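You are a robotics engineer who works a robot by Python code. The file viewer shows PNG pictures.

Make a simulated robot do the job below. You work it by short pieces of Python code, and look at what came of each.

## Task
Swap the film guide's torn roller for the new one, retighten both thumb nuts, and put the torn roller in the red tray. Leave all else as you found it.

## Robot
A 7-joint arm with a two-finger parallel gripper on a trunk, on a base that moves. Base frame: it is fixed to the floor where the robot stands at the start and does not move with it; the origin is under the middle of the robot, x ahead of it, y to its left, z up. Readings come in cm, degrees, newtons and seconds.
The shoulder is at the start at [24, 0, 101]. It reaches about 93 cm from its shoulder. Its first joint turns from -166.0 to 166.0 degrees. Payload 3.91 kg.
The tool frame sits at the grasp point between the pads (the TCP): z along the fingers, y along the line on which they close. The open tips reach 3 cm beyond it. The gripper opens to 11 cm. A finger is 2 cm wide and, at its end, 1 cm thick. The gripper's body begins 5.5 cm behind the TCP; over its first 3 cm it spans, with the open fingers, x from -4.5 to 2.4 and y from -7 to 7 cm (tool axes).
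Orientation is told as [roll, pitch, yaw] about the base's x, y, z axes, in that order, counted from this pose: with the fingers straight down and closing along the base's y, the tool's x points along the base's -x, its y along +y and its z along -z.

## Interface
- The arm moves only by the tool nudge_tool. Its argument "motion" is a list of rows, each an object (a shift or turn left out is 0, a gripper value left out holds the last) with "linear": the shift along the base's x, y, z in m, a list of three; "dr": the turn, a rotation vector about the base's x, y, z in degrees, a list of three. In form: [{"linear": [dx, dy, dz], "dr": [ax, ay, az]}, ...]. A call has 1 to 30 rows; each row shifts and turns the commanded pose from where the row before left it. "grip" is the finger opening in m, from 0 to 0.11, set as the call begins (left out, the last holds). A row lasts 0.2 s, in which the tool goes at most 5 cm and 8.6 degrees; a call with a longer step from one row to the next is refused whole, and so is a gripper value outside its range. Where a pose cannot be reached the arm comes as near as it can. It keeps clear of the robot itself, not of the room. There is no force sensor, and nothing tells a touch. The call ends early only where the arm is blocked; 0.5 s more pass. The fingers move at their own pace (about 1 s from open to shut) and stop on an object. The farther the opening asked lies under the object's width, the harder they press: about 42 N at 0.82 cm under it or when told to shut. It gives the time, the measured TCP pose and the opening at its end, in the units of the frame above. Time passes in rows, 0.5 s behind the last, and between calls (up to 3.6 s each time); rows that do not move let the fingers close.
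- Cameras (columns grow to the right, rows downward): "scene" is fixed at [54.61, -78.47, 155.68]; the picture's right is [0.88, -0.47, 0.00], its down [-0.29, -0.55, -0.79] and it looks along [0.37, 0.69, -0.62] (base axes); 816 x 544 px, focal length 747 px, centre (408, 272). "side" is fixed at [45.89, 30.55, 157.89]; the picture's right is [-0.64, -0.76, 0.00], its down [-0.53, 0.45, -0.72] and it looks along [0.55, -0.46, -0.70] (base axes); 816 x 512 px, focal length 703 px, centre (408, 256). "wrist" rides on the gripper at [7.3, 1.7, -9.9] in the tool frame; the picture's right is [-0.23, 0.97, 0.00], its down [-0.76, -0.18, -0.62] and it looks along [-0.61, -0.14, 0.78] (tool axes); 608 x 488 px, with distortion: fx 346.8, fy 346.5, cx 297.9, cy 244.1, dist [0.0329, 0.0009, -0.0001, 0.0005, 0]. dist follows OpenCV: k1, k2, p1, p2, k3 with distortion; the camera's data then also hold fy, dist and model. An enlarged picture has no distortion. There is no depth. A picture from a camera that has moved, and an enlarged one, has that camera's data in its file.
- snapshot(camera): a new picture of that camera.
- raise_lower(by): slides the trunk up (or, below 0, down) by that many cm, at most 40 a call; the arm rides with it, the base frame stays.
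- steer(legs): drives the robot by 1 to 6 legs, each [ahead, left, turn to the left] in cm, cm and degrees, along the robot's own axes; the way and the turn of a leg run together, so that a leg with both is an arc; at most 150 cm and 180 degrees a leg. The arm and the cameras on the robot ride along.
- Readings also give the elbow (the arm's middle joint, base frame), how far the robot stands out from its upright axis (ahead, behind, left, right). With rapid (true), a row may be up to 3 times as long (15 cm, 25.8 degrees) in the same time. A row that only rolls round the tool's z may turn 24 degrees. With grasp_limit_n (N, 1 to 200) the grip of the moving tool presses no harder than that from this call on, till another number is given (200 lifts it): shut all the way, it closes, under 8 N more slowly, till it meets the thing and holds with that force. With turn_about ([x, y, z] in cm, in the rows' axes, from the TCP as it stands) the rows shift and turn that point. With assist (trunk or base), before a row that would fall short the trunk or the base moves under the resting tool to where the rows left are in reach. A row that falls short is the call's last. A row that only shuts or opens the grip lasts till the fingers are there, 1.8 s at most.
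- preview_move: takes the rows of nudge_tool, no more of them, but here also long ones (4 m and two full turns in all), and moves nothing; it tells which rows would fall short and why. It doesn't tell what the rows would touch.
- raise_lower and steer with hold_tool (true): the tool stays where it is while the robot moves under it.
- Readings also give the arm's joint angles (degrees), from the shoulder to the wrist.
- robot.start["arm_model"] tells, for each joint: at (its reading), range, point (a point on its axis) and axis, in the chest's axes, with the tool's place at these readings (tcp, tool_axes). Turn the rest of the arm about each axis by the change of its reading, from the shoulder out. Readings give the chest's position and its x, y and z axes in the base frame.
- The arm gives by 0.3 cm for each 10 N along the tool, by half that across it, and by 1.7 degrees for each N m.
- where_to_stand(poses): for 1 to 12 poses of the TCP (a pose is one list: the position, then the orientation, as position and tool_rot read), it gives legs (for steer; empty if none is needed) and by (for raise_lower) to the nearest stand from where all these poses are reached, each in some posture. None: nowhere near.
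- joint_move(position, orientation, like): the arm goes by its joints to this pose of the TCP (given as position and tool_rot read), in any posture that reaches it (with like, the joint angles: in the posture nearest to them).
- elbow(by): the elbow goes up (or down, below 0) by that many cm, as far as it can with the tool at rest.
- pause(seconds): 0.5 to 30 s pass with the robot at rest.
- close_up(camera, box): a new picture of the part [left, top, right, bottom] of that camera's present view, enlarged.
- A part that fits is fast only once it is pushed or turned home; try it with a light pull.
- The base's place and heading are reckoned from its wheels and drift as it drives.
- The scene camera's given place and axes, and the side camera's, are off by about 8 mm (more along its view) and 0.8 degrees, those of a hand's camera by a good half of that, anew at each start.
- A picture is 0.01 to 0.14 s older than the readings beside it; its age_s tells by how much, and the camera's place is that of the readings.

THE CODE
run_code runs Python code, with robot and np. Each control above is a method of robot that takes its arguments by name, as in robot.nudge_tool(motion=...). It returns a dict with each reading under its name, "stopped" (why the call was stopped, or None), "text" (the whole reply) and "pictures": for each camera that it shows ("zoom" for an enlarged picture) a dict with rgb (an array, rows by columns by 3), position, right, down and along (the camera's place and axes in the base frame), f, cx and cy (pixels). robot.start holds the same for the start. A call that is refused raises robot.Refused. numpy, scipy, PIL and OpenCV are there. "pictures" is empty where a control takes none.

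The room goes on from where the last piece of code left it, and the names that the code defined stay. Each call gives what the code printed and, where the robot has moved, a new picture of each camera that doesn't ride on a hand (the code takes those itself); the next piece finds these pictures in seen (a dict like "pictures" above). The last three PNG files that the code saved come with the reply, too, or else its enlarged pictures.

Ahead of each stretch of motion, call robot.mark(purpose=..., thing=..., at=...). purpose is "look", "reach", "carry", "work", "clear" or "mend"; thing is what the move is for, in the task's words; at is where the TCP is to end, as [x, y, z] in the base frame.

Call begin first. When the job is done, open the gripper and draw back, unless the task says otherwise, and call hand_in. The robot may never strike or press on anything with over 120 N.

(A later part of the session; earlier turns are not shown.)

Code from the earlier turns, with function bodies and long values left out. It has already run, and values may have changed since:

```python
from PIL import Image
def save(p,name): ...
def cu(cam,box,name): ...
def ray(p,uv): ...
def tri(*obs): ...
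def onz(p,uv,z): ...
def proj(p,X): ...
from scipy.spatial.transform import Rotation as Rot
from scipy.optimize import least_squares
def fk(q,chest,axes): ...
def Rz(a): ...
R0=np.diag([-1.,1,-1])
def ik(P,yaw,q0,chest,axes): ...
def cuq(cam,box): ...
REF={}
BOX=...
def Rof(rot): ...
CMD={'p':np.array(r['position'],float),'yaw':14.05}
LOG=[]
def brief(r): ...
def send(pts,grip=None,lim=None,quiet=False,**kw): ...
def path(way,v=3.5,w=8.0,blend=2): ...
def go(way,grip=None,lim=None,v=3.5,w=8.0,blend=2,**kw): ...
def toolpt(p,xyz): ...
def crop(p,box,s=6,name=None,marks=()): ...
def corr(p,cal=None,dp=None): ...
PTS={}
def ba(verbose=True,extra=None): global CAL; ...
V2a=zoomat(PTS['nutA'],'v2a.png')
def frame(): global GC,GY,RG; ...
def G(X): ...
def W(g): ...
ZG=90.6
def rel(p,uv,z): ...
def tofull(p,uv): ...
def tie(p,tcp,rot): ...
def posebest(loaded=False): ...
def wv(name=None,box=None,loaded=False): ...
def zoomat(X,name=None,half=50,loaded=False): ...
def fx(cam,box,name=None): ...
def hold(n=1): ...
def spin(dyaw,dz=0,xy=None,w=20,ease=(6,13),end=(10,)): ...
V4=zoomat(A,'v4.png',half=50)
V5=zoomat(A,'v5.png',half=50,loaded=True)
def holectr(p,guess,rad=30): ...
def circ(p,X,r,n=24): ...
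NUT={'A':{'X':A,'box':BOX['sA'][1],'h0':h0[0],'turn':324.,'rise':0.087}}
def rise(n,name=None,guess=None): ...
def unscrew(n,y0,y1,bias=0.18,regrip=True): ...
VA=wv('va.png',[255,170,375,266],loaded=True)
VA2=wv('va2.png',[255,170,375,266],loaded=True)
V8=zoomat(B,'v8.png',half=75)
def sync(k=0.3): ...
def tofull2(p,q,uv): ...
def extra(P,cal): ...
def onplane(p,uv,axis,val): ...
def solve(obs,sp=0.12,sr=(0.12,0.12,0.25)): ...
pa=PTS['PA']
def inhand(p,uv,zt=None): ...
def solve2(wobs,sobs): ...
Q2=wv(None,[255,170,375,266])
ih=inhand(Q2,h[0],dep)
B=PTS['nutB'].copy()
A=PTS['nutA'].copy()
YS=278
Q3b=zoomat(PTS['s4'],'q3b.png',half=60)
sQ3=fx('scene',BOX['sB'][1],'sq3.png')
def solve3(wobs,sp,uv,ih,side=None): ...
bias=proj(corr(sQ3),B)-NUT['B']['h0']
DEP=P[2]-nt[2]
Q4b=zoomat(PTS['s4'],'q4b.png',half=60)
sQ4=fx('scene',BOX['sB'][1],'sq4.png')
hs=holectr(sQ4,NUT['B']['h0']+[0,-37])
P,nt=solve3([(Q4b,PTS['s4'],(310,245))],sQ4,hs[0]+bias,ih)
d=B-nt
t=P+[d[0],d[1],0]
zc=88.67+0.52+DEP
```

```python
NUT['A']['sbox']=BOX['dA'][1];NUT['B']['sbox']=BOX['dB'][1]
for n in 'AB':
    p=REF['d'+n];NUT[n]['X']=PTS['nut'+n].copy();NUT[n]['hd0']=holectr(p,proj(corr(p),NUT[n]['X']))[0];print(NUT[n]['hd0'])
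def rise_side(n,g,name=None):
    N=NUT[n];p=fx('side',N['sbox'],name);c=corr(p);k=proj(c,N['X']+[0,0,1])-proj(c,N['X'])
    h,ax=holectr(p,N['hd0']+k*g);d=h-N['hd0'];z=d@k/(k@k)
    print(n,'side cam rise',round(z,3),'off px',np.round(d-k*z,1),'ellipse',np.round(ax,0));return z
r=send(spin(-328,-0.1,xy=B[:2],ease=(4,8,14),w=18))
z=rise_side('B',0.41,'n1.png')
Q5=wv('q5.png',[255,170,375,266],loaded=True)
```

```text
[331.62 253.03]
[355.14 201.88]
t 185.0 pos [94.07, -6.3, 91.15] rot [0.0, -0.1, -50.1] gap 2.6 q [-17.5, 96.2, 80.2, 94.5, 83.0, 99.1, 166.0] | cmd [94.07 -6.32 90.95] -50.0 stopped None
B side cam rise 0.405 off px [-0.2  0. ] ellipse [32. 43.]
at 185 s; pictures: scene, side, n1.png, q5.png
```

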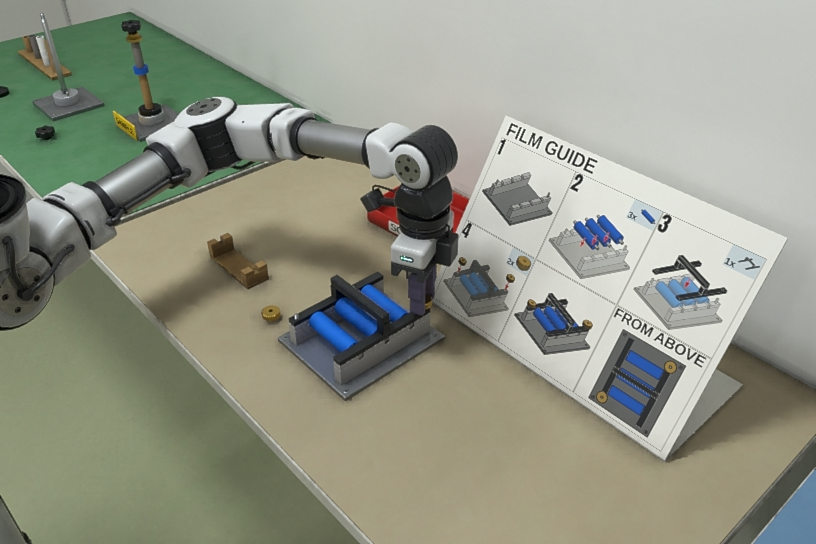

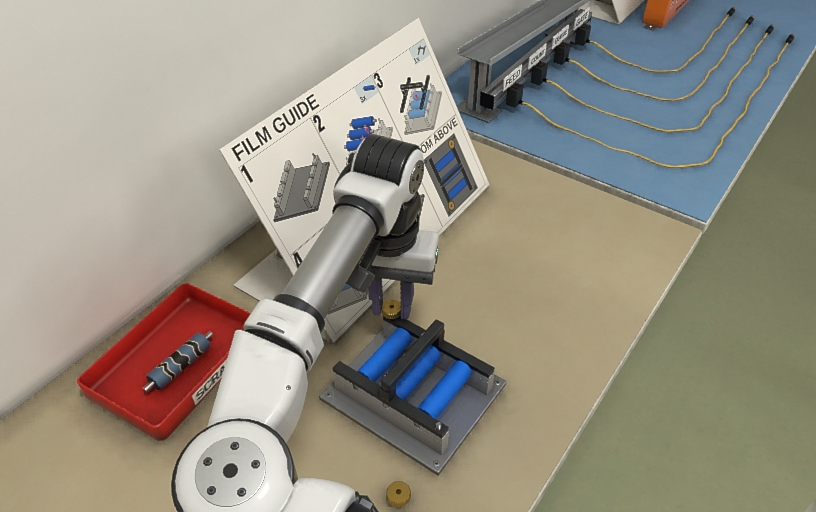

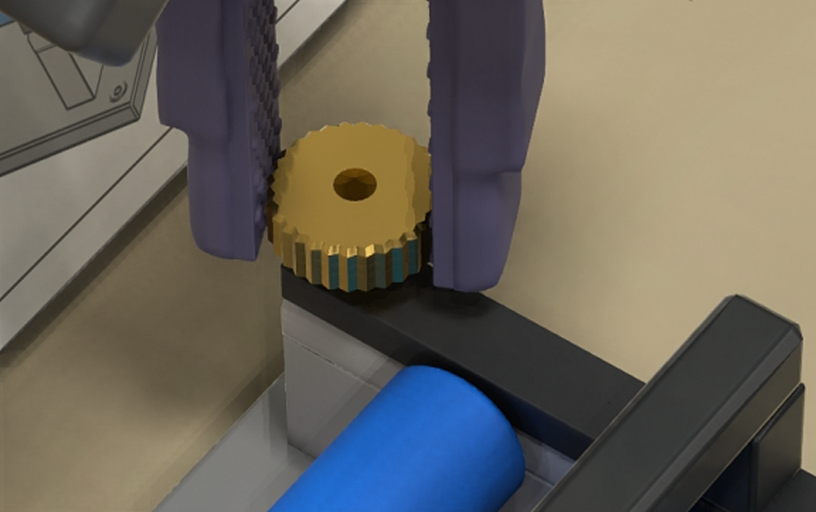

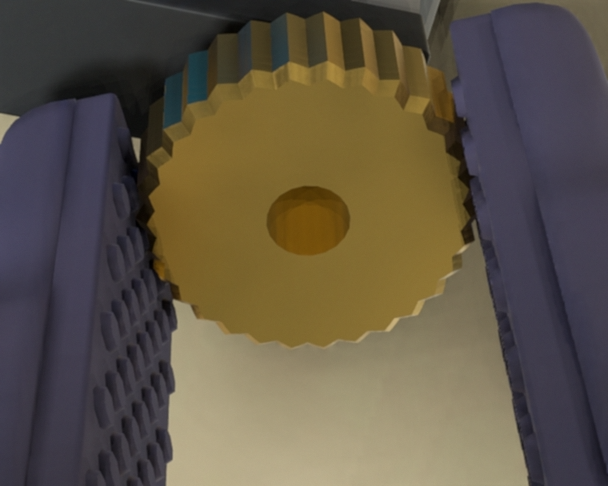

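```python
NUT['B']['turn']=0.498*3600-328
def screw(n,y0,d,slow=False):
    N=NUT[n];xy=N['X'][:2];zt=ZG+N['turn']/3600
    send(hold()+spin(y0-CMD['yaw'],zt-CMD['p'][2],xy=xy,w=23.5,ease=(10,),end=(10,)),grip=3.3,quiet=True);sync()
    N['turn']=0.5*N['turn']+0.5*3600*rise(n)
    send(hold(),grip=1.4,quiet=True)
    r=send(spin(-d,-d/3600,w=22,ease=(8,16),end=(14,8) if slow else (10,)));N['turn']-=d
    return r
robot.mark(purpose='work',thing='far thumb nut',at=[B[0],B[1],ZG])
for i in range(4):
    r=screw('B',280,330)
    z=rise_side('B',NUT['B']['turn']/3600,'n1.png')
    if r['stopped'] or abs(z-NUT['B']['turn']/3600)>0.03: break
print(NUT['B']['turn'])
```

```text
B turned 1465 thread rise 0.407 seen rise 0.405 side px -0.1 ellipse [27. 42.]
t 193.8 pos [94.11, -6.31, 90.9] rot [0.1, -0.2, -50.2] gap 2.67 q [-17.2, 94.6, 79.1, 94.6, 84.6, 100.3, 166.0] | cmd [94.07 -6.35 90.86] -50.0 stopped None
B side cam rise 0.312 off px [-0.2  0. ] ellipse [32. 43.]
B turned 1131 thread rise 0.314 seen rise 0.315 side px -0.1 ellipse [27. 42.]
t 202.9 pos [94.0, -6.23, 90.58] rot [0.2, 0.0, -50.1] gap 2.61 q [-17.2, 94.1, 79.1, 94.8, 85.0, 100.4, 165.8] | cmd [94.08 -6.37 90.79] -50.0 stopped None
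B side cam rise 0.22 off px [-0.1  0. ] ellipse [32. 43.]
B turned 802 thread rise 0.223 seen rise 0.223 side px -0.1 ellipse [26. 42.]
t 211.8 pos [93.95, -6.23, 90.52] rot [-0.3, -0.1, -50.2] gap 2.63 q [-17.2, 94.4, 79.4, 94.5, 84.5, 100.1, 166.0] | cmd [94.11 -6.33 90.63] -50.0 stopped None
B side cam rise 0.132 off px [-0.1  0. ] ellipse [32. 43.]
B turned 472 thread rise 0.131 seen rise 0.133 side px -0.0 ellipse [26. 42.]
t 220.7 pos [93.99, -6.41, 90.66] rot [0.0, -0.2, -50.2] gap 2.62 q [-17.2, 94.0, 79.0, 94.7, 85.0, 100.5, 165.9] | cmd [94.07 -6.33 90.65] -50.0 stopped None
B side cam rise 0.038 off px [-0.2  0. ] ellipse [32. 43.]
145.77887900589383
at 221 s; pictures: scene, side, n1.png
```

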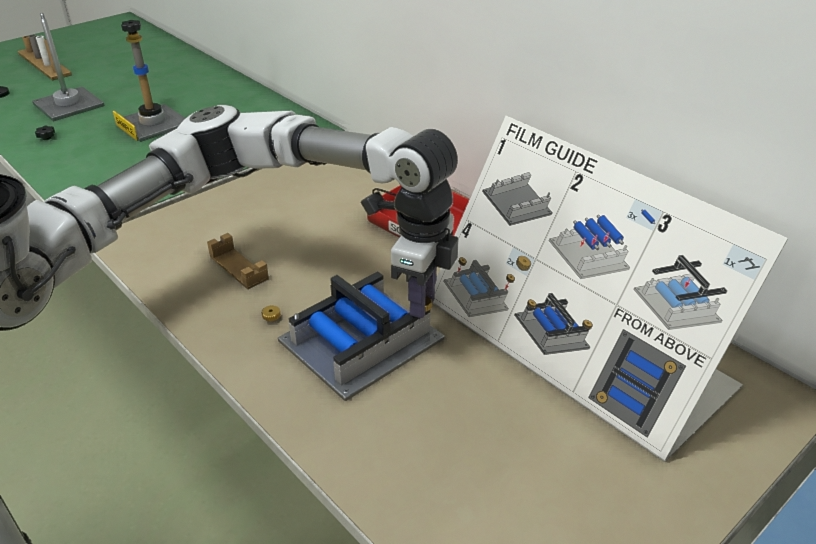

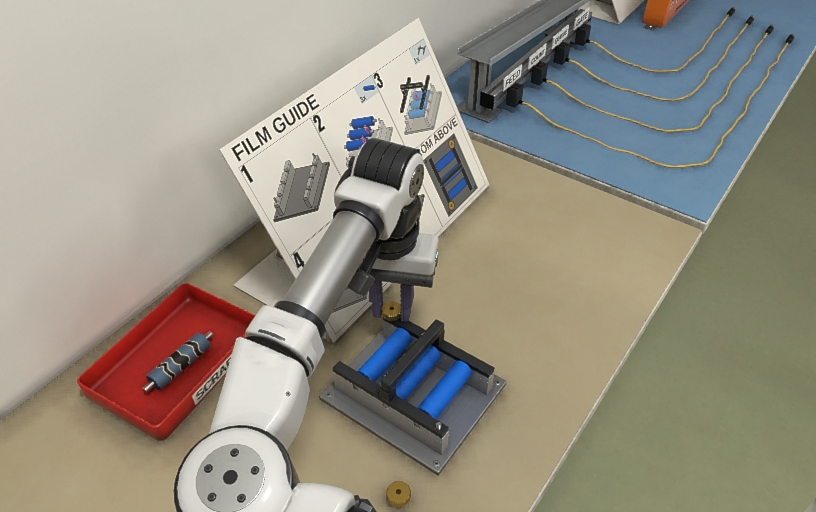

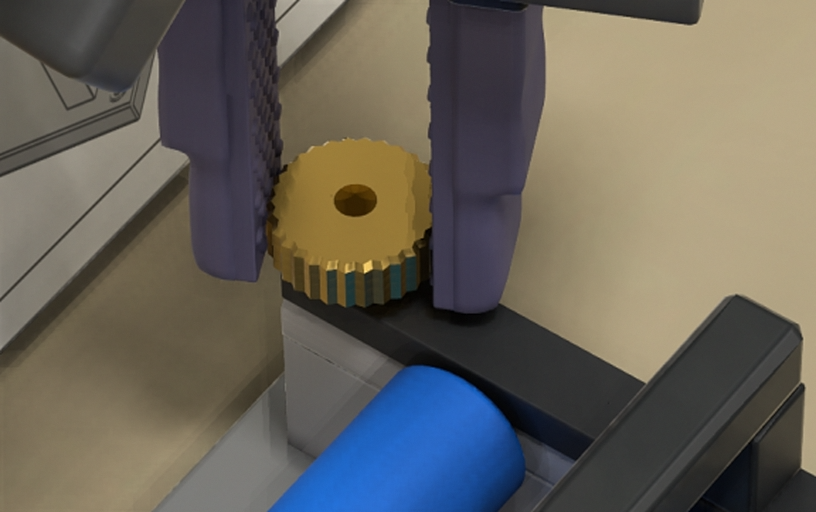

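```python
from scipy.ndimage import map_coordinates
def knurl(p,zt=2.0,name=None):
    """phase of the nut's teeth in the tool frame (deg, anticlockwise from above), from its far rim"""
    q=corr(p,dp=np.zeros(6));R=Rof(p['rot'])
    g=proj(q,p['tcp']+R@np.array([0,0,zt]));a=p['rgb'].astype(float)
    yel=(a[...,0]-a[...,2])/(a[...,0]+a[...,2]+1)
    def rim(c,th):
        rs=np.arange(1.0,1.6,0.005);out=[]
        for t in th:
            X=p['tcp']+(R@np.array([c[0]-rs*np.cos(t),c[1]+rs*np.sin(t),np.full_like(rs,zt+0.08)])).T
            v=X-q['position'];u=q['cx']+q['f']*(v@q['right'])/(v@q['along']);w=q['cy']+q['f']*(v@q['down'])/(v@q['along'])
            y=map_coordinates(yel,[w,u],order=1,mode='nearest');s=np.convolve(np.diff(y),np.ones(5),'same');out.append(rs[np.argmin(s)])
        return np.array(out)
    th=np.radians(np.arange(-45,45,0.5));rr=rim((0,0),th)
    best=[]
    for n in (32,):
        M=np.c_[np.ones_like(th),np.cos(th),np.sin(th),np.cos(n*th),np.sin(n*th)]
        co=np.linalg.lstsq(M,rr,rcond=None)[0];rr2=rim((0,co[2]),th);co2=np.linalg.lstsq(M,rr2,rcond=None)[0]
        best.append((n,round(float(np.hypot(co2[3],co2[4])),3),round(float(np.degrees(np.arctan2(co2[4],co2[3]))/n),2),round(float(np.std(rr2-M@co2)),3)))
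    return best
for p in (V2a,):pass
for nm,p in (('V4',V4),('V5',V5),('VA',VA),('VA2',VA2),('Q2',Q2),('Q5',Q5),('V8',V8)): print(nm,knurl(p))
N=NUT['B']
send(hold()+spin(245-CMD['yaw'],ZG+0.04-CMD['p'][2],xy=B[:2],w=23.5,ease=(10,),end=(10,)),grip=3.3,quiet=True);sync()
rise('B')
send(hold(),grip=1.4)
K0=wv('k0.png',[255,170,375,266],loaded=True);print(knurl(K0))
r=send(spin(-135,-0.04,w=20,ease=(8,16),end=(12,6)));N['turn']-=135
K1=wv('k1.png',[255,170,375,266],loaded=True);print(knurl(K1))
```

```text
V4 [(32, 0.023, 3.78, 0.014)]
V5 [(32, 0.023, 4.18, 0.014)]
VA [(32, 0.023, -4.31, 0.01)]
VA2 [(32, 0.025, -4.7, 0.01)]
Q2 [(32, 0.021, -4.66, 0.012)]
Q5 [(32, 0.02, 5.56, 0.017)]
V8 [(32, 0.024, 4.21, 0.016)]
B turned 146 thread rise 0.04 seen rise 0.04 side px -0.1 ellipse [27. 42.]
t 225.3 pos [94.05, -6.28, 90.55] rot [-0.3, -0.1, -114.8] gap 2.61 q [-18.2, 109.7, 93.7, 94.6, 70.3, 85.1, -126.1] | cmd [94.12 -6.3  90.57] 245.0 stopped None
[(32, 0.027, -2.91, 0.007)]
t 227.5 pos [94.04, -6.26, 90.52] rot [-0.3, 0.0, 110.1] gap 2.61 q [-18.1, 100.3, 85.1, 94.9, 79.5, 94.0, 6.3] | cmd [94.12 -6.3  90.53] 110.0 stopped None
[(32, 0.023, -3.04, 0.014)]
at 227 s; pictures: scene, side, k0.png, k1.png
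```

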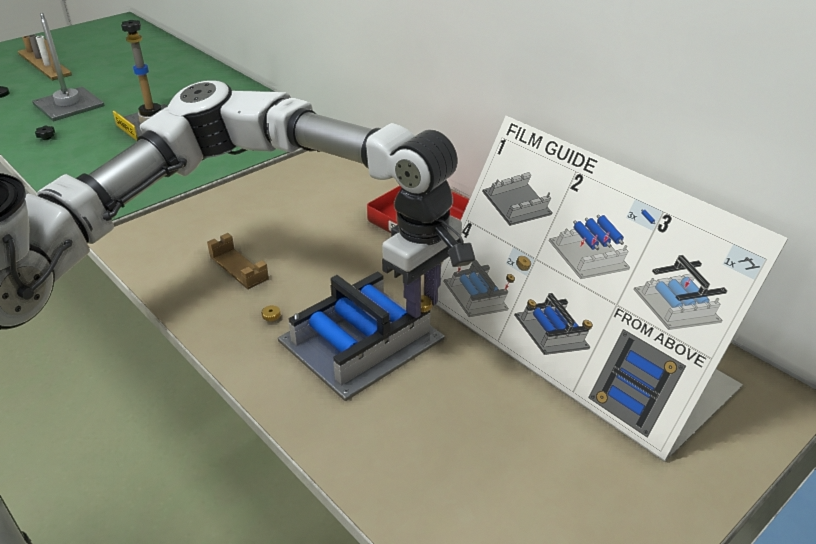

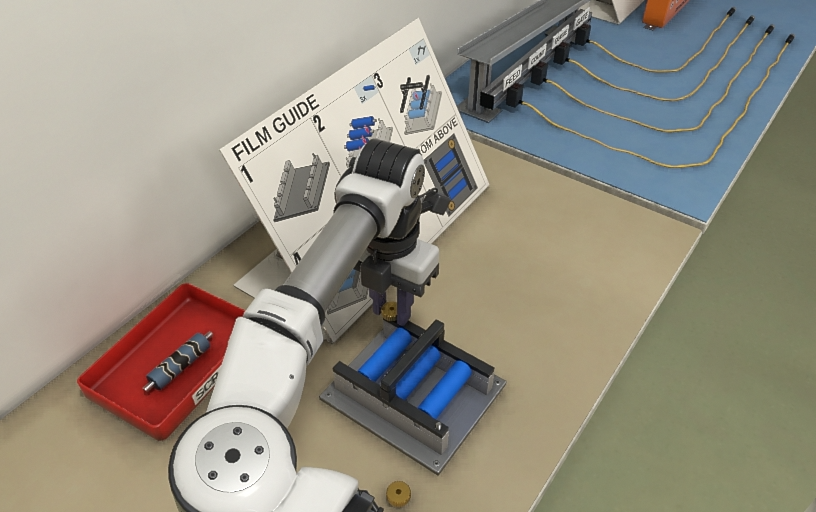

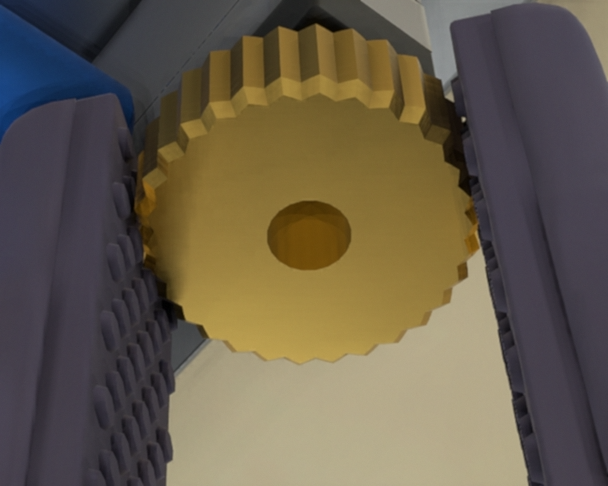

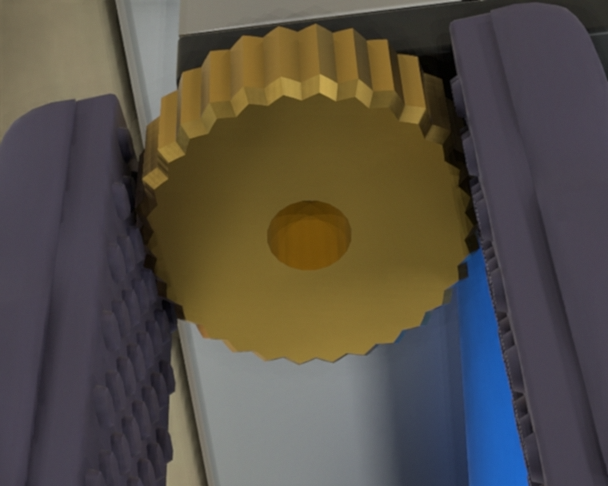

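```python
r=send(spin(-18,-0.003,w=4.5,ease=(),end=()));N['turn']-=18
K2=wv('k2.png',[255,170,375,266],loaded=True);print(knurl(K2));rise('B',guess=0)
```

```text
t 228.6 pos [94.04, -6.26, 90.51] rot [-0.2, -0.2, 92.1] gap 2.61 q [-18.1, 99.6, 84.4, 95.0, 80.2, 94.7, 24.2] | cmd [94.12 -6.3  90.53] 92.0 stopped None
[(32, 0.019, -2.54, 0.013)]
B turned -7 thread rise -0.002 seen rise -0.001 side px 0.0 ellipse [27. 42.]
at 229 s; pictures: scene, side, k2.png
```

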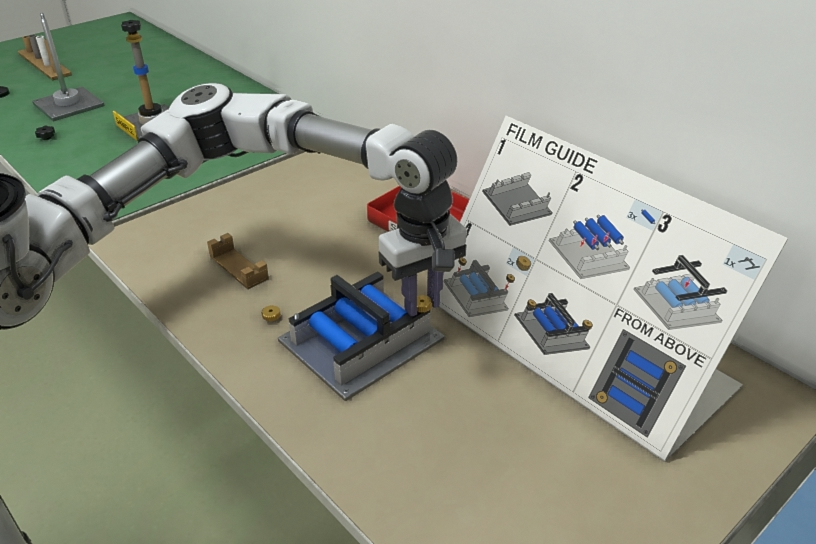

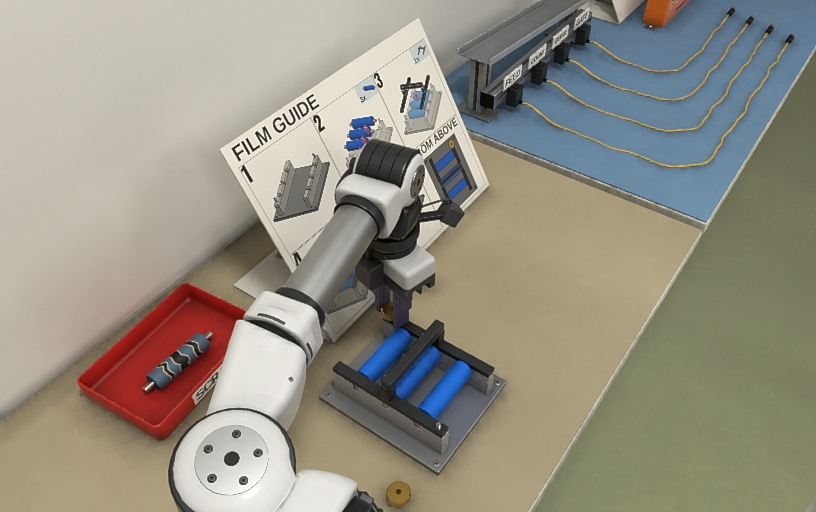

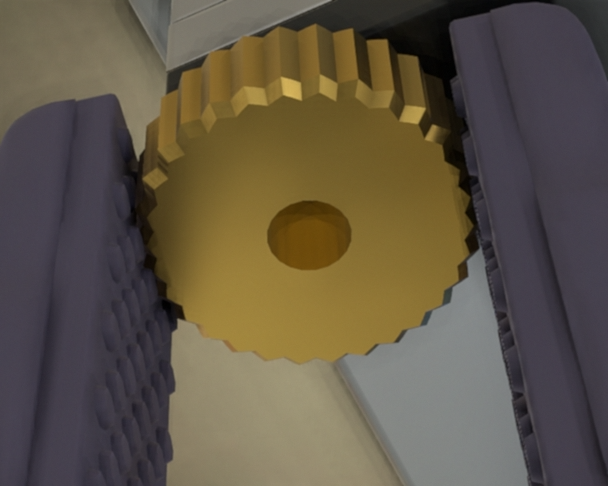

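```python
r=send(spin(-8,0,w=4,ease=(),end=()));N['turn']-=8
K3=wv('k3.png',[255,170,375,266],loaded=True);print(knurl(K3));rise('B',guess=0)
```

```text
t 229.3 pos [94.04, -6.25, 90.51] rot [-0.1, 0.0, 84.1] gap 2.61 q [-18.1, 99.2, 84.1, 94.9, 80.4, 95.0, 32.1] | cmd [94.12 -6.3  90.53] 84.0 stopped None
[(32, 0.019, -2.3, 0.015)]
B turned -15 thread rise -0.004 seen rise -0.002 side px -0.0 ellipse [27. 42.]
at 229 s; pictures: scene, side, k3.png
```

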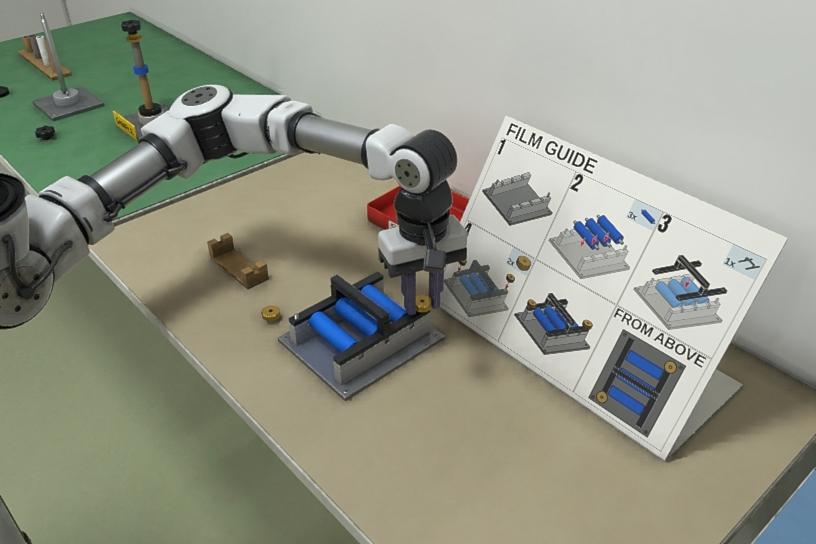

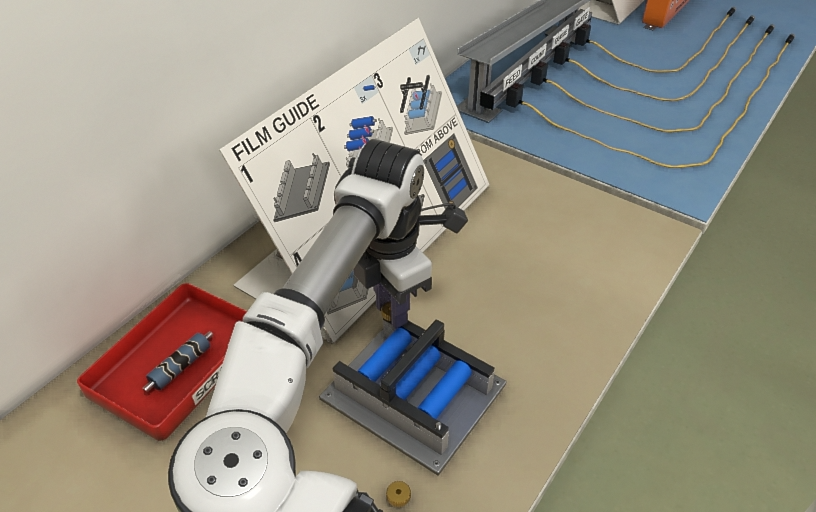

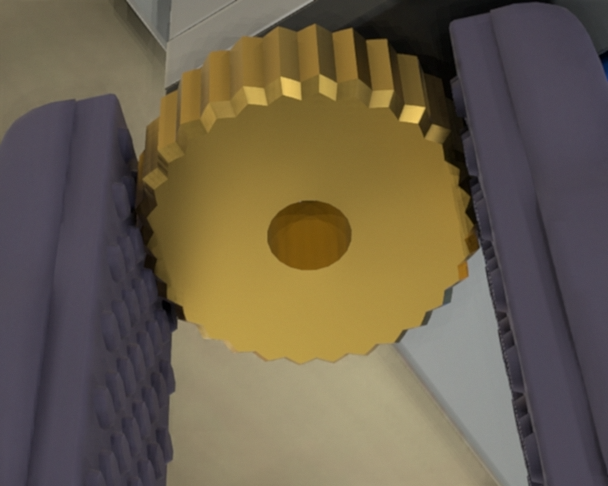

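```python
r=send(spin(-15,0,w=5,ease=(),end=()));N['turn']-=15
K4=wv('k4.png',[255,170,375,266],loaded=True);print(knurl(K4));rise('B',guess=0)
```

```text
t 230.3 pos [94.03, -6.31, 90.5] rot [0.0, 0.1, 69.2] gap 2.62 q [-17.9, 98.6, 83.6, 94.7, 80.8, 95.7, 47.1] | cmd [94.12 -6.3  90.53] 69.0 stopped None
[(32, 0.01, 0.43, 0.017)]
B turned -30 thread rise -0.008 seen rise -0.004 side px -0.0 ellipse [27. 42.]
at 230 s; pictures: scene, side, k4.png
```

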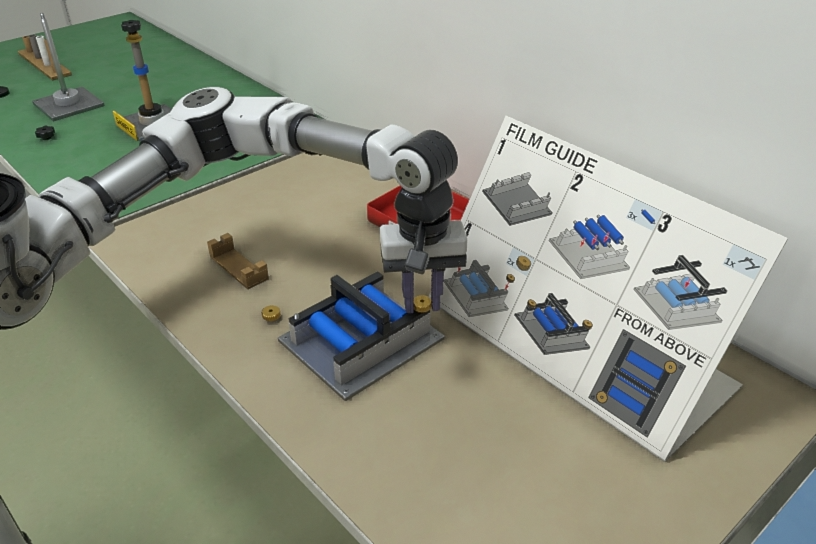

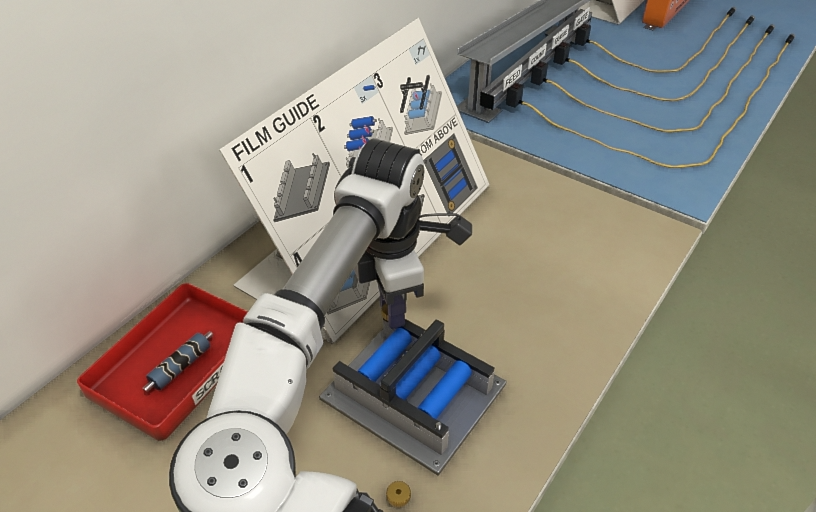

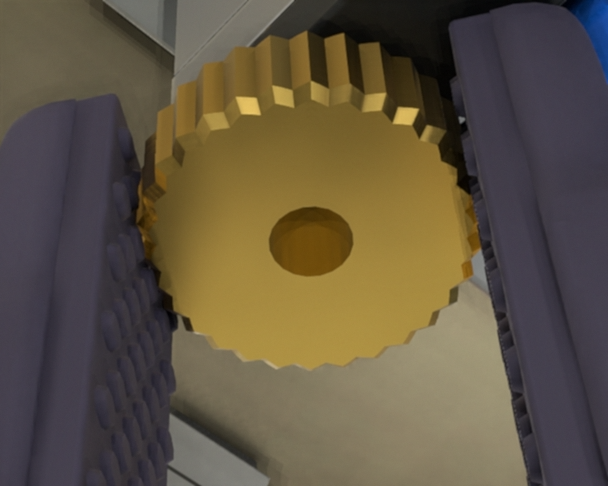

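```python
bx=[408,290,438,314]
e0=fx('scene',bx)
r=send(spin(-8,0,w=4,ease=(),end=()));N['turn']-=8
K5=wv('k5.png',[255,170,375,266],loaded=True);print(knurl(K5),knurl(K5,1.85),knurl(K4,1.85),knurl(K3,1.85));rise('B',guess=0)
e1=fx('scene',bx)
Image.fromarray(np.vstack([e0['rgb'],e1['rgb']])).save('ss.png')
for l in LOG[-7:]:
    p,R,_=fk(l[5],np.array(r['chest position']),r['chest axes']);print(l[1],l[3],Rot.from_matrix(R@R0).as_euler('xyz',degrees=True),l[4])
```

```text
t 231.1 pos [94.06, -6.27, 90.51] rot [0.0, 0.2, 61.4] gap 2.55 q [-17.9, 98.2, 83.2, 94.7, 81.0, 96.0, 55.0] | cmd [94.12 -6.3  90.53] 61.0 stopped None
[(32, 0.021, -4.67, 0.013)] [(32, 0.025, -4.7, 0.007)] [(32, 0.026, 0.08, 0.007)] [(32, 0.025, -2.79, 0.008)]
B turned -38 thread rise -0.011 seen rise -0.005 side px -0.1 ellipse [27. 42.]
245.00000000000006 [0.1, -0.1, -114.7] [   0.02   -0.11 -114.75] 3.32
245.00000000000006 [-0.3, -0.1, -114.8] [  -0.25   -0.16 -114.7 ] 2.61
110.00000000000006 [-0.3, 0.0, 110.1] [ -0.2   -0.08 110.18] 2.61
92.00000000000006 [-0.2, -0.2, 92.1] [-0.25 -0.14 92.11] 2.61
84.00000000000006 [-0.1, 0.0, 84.1] [-0.11 -0.03 84.28] 2.61
69.00000000000006 [0.0, 0.1, 69.2] [ 0.1  -0.02 69.24] 2.62
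61.00000000000006 [0.0, 0.2, 61.4] [ 0.09  0.2  61.3 ] 2.55
at 231 s; pictures: scene, side, k5.png, ss.png
```

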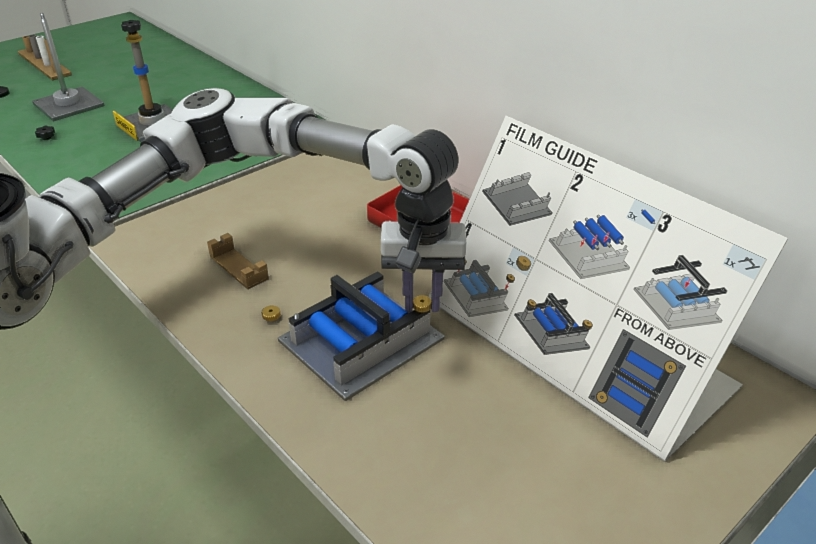

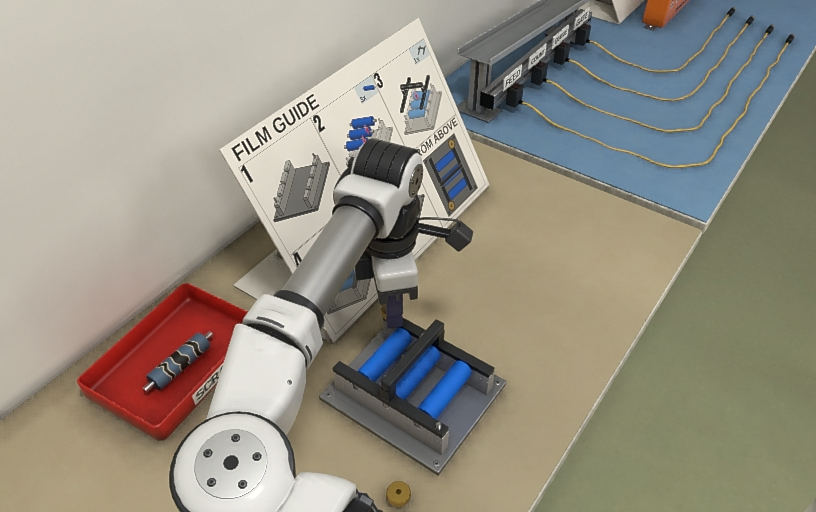

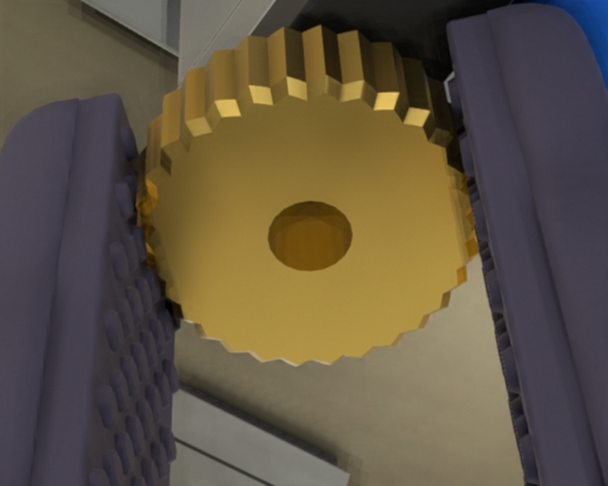

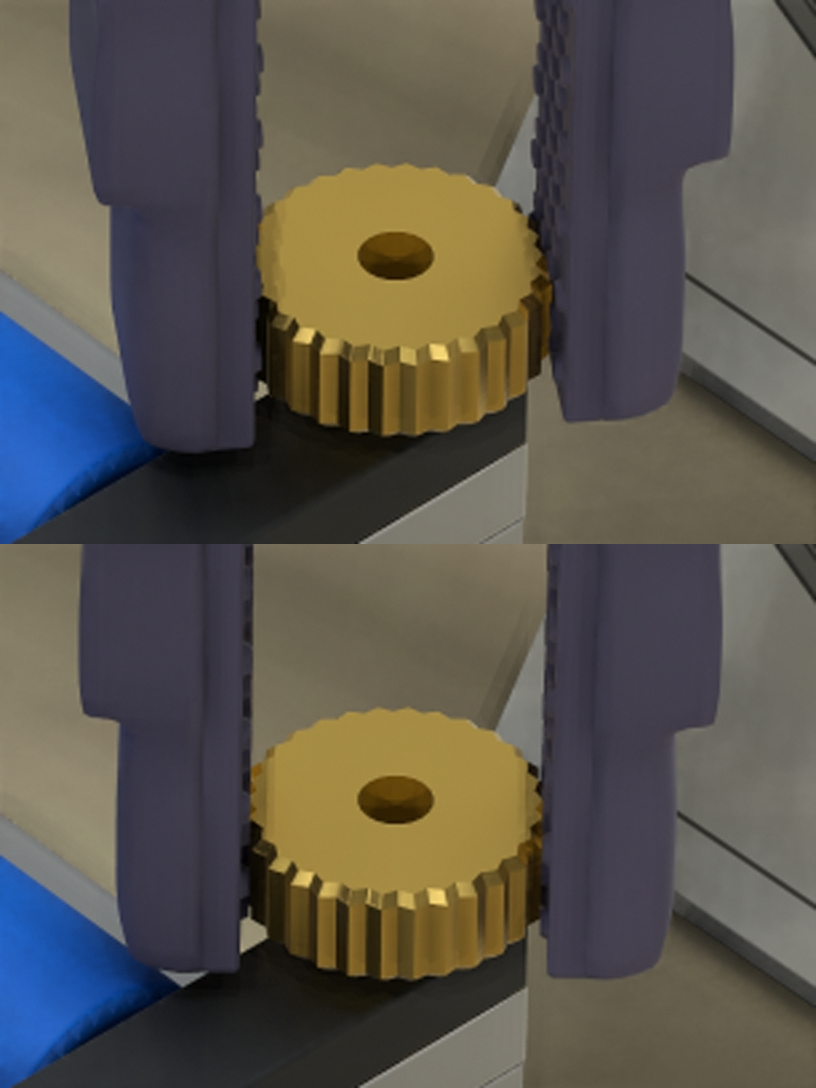

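```python
robot.mark(purpose='clear',thing='far thumb nut',at=[B[0],B[1],94])
r=send(hold(),grip=3.5);sync(0.5);c=CMD['p'].copy()
ZT=pa[2]+1.97
robot.mark(purpose='reach',thing='near thumb nut',at=[pa[0],pa[1],ZT])
r=go([(c[0],c[1],93.0,72,1.2),(c[0]-1.5,c[1]+1.2,95.5,95,2),(pa[0]+1,pa[1]-0.6,95,200,2.5),(pa[0],pa[1],87.5,244,2),(pa[0],pa[1],ZT,256,1.0)],w=8.4)
Q1=wv('q1.png',[255,170,375,266]);h=holectr(Q1,(307,222),rad=62);print(h,inhand(Q1,h[0],Q1['tcp'][2]-pa[2]))
sQ=fx('scene',[226,275,316,335],'sq.png');rise('B',guess=0)
```

```text
t 231.8 pos [94.19, -6.33, 90.37] rot [0.2, 0.2, 60.9] gap 3.47 q [-17.7, 98.2, 83.2, 94.4, 81.0, 96.1, 55.5] | cmd [94.12 -6.3  90.53] 61.0 stopped None
t 237.4 pos [75.71, 7.58, 85.36] rot [-0.1, 0.0, -103.6] gap 3.47 q [-54.6, 110.3, 89.0, 137.0, 75.2, 76.0, -143.1] | cmd [75.83  7.59 85.41] 256.0 stopped None
(array([320.45, 230.79]), (69.66262817382812, 84.76919555664062)) [-0.1   0.07  1.95]
B turned -38 thread rise -0.011 seen rise -0.004 side px -0.1 ellipse [27. 42.]
at 237 s; pictures: scene, side, q1.png, sq.png
```

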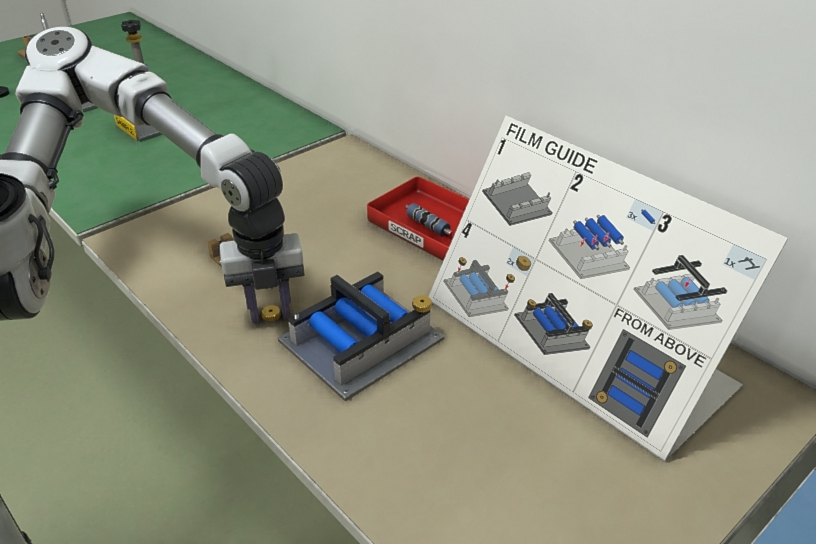

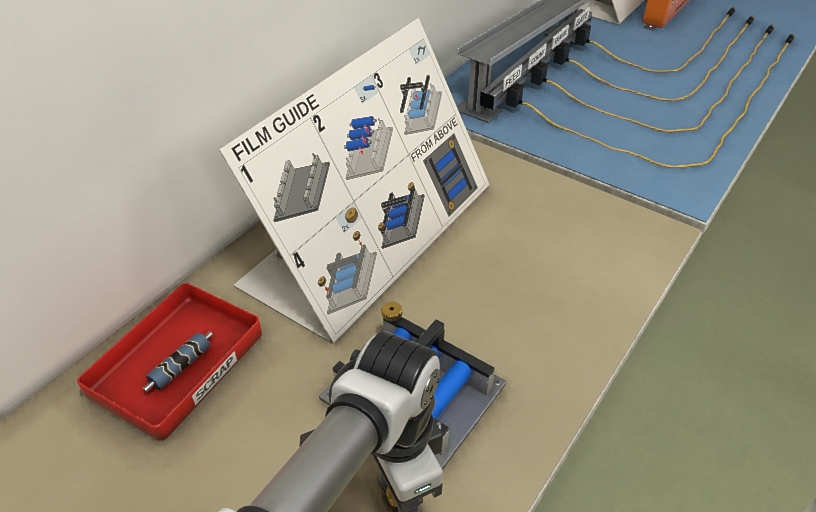

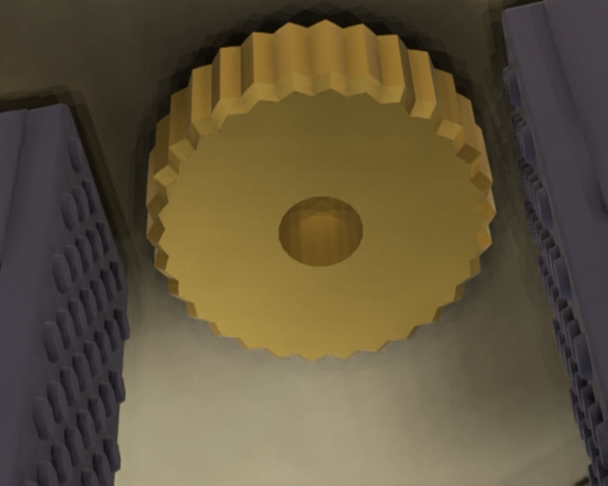

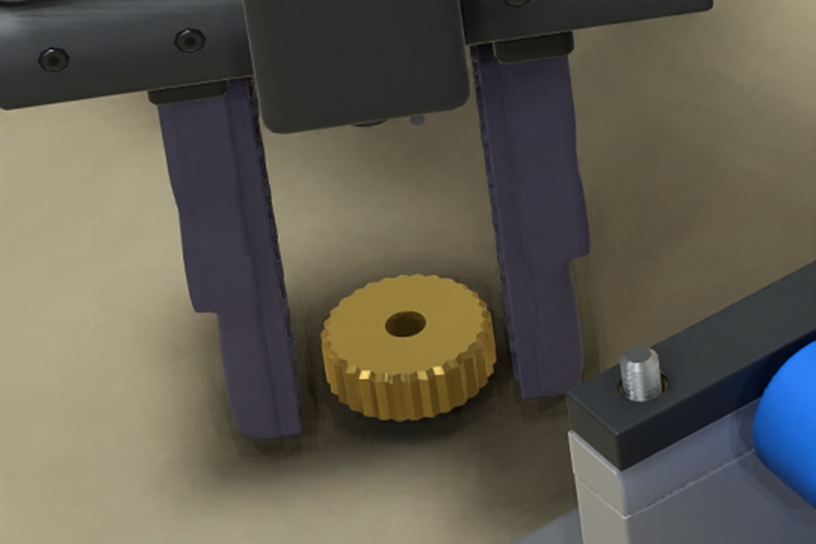

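```python
P,x=solve2([(Q1,pa,h[0])],[(sQ,'T--',(300,433)),(sQ,'T-+',(522,399))]);print(pa-P)
d=pa-P;d[2]=0;d*=0.75
c=CMD['p']+d
r=send([(c[0],c[1],c[2],256)]);CMD['p']=P+d
r=send(hold(),grip=1.4)
Q2=wv(None,[255,170,375,266]);h=holectr(Q2,(307,222),rad=62);dep=P[2]-pa[2];ih=inhand(Q2,h[0],dep);print(h,ih)
robot.mark(purpose='carry',thing='near thumb nut',at=[A[0],A[1],91.1])
c=CMD['p'].copy()
YS=266;o=Rz(YS)@R0@ih;t=A-o
r=go([(c[0],c[1],87,257,1.0),(c[0],c[1]-0.4,92,261,2.2),(t[0],t[1]+0.8,93.0,YS,2.0),(t[0],t[1],91.75,YS,0.6)],w=8.4)
Q3=wv('q3.png');Q3b=zoomat(PTS['s1'],'q3b.png',half=60);print(proj(corr(Q3b),PTS['s1']))
sQ3=fx('scene',BOX['sA'][1],'sq3.png')
```

```text
true tcp [75.74  7.62 85.26] cmd [75.83  7.59 85.41] res [ 0.12 -0.15  0.51 -0.34  0.24 -0.21]
[ 0.08 -0.03 -1.81]
t 237.8 pos [75.76, 7.54, 85.22] rot [-0.1, 0.0, -103.7] gap 3.47 q [-54.4, 110.3, 89.1, 136.9, 75.2, 76.1, -143.0] | cmd [75.89  7.57 85.41] 256.0 stopped None
t 238.6 pos [75.77, 7.54, 85.21] rot [-0.1, 0.0, -103.7] gap 2.62 q [-54.3, 110.3, 89.1, 136.8, 75.2, 76.1, -143.0] | cmd [75.81  7.6  85.26] 256.0 stopped None
(array([308.05, 230.41]), (69.82423400878906, 84.77009582519531)) [ 0.02 -0.01  1.81]
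t 241.3 pos [77.43, 0.02, 91.89] rot [0.1, 0.0, -94.2] gap 2.62 q [-41.4, 111.2, 79.7, 129.4, 67.4, 84.3, -160.5] | cmd [77.53  0.12 91.75] 266.0 stopped None
[307.07 243.13]
at 241 s; pictures: scene, side, q3.png, q3b.png, sq3.png
```

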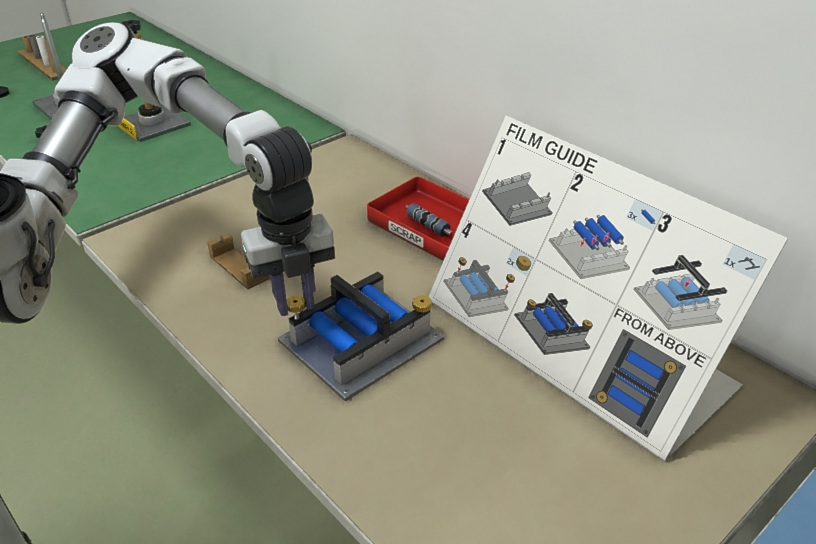

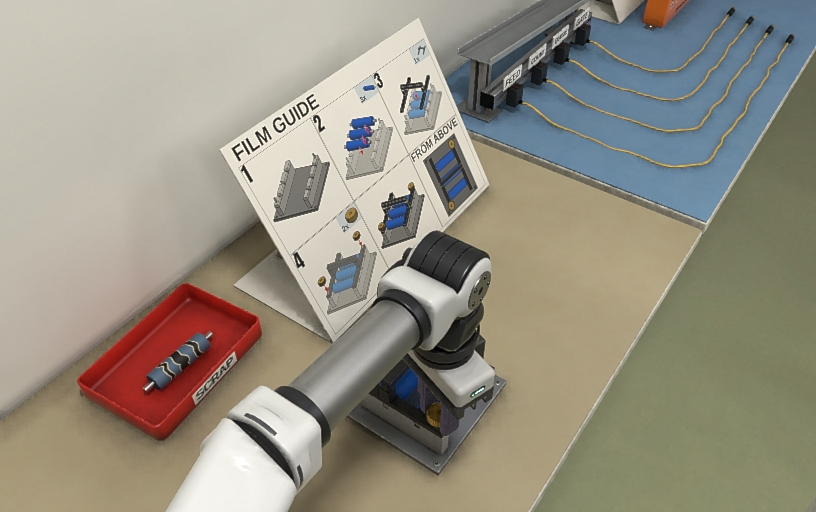

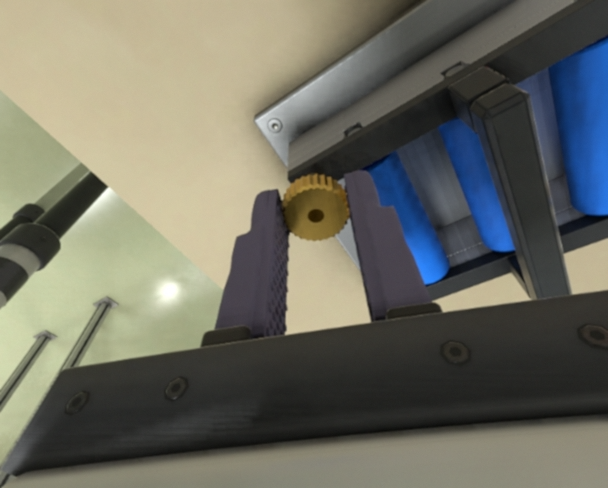

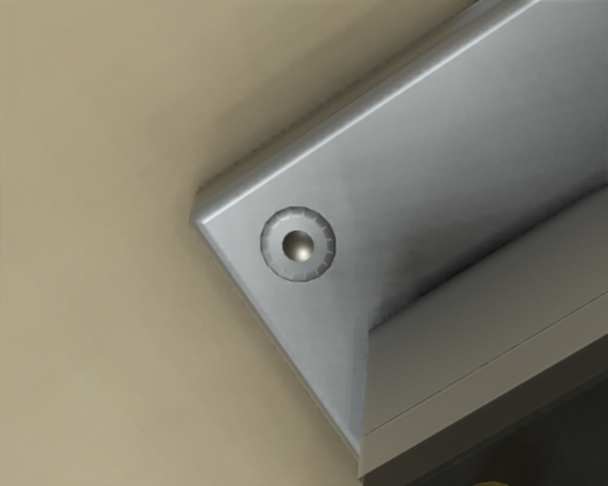

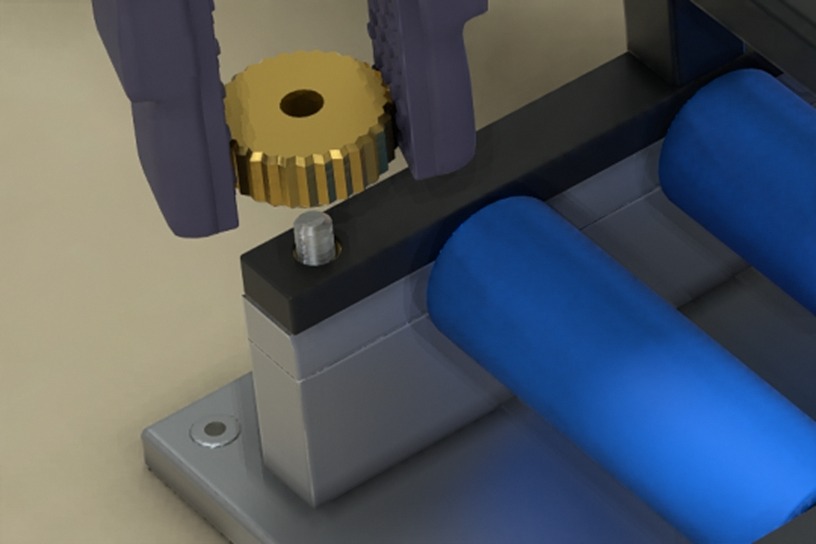

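```python
hs=holectr(sQ3,(301,103));bias=proj(corr(sQ3),A)-NUT['A']['h0'];print(hs,bias)
P,nt=solve3([(Q3b,PTS['s1'],(298,245))],sQ3,hs[0]+bias,ih);d=A-nt;print(d)
CMD['p']=P.copy();t=P+[d[0]*.85,d[1]*.85,0];DEP=P[2]-nt[2]
assert np.linalg.norm(d[:2])<0.25
robot.mark(purpose='work',thing='near thumb nut',at=[A[0],A[1],90.8])
r=go([(t[0],t[1],P[2]-0.25,YS,0.25),(t[0],t[1],89.45+DEP,YS,0.25),(t[0],t[1],88.67+0.5+DEP-0.13,YS,0.14)],blend=1)
NUT['A']['turn']=0.5*3600
z0=rise('A','n0.png')
```

```text
(array([301.43, 103.14]), (27.064180374145508, 43.625179290771484)) [0.32 0.35]
true tcp [77.58  0.12 91.93] cmd [77.53  0.12 91.75] nut [77.58  0.14 90.12] drot [-0.04 -0.1  -0.01] res [0.87 0.01 0.54 0.05]
[-0.06  0.   -1.45]
t 242.7 pos [77.49, 0.12, 90.95] rot [0.0, 0.1, -94.2] gap 2.62 q [-41.1, 110.1, 80.7, 129.9, 68.8, 84.1, -161.0] | cmd [77.53  0.12 90.86] 266.0 stopped None
A turned 1800 thread rise 0.5 seen rise 0.498 side px -0.1 ellipse [27. 44.]
at 243 s; pictures: scene, side, n0.png
```

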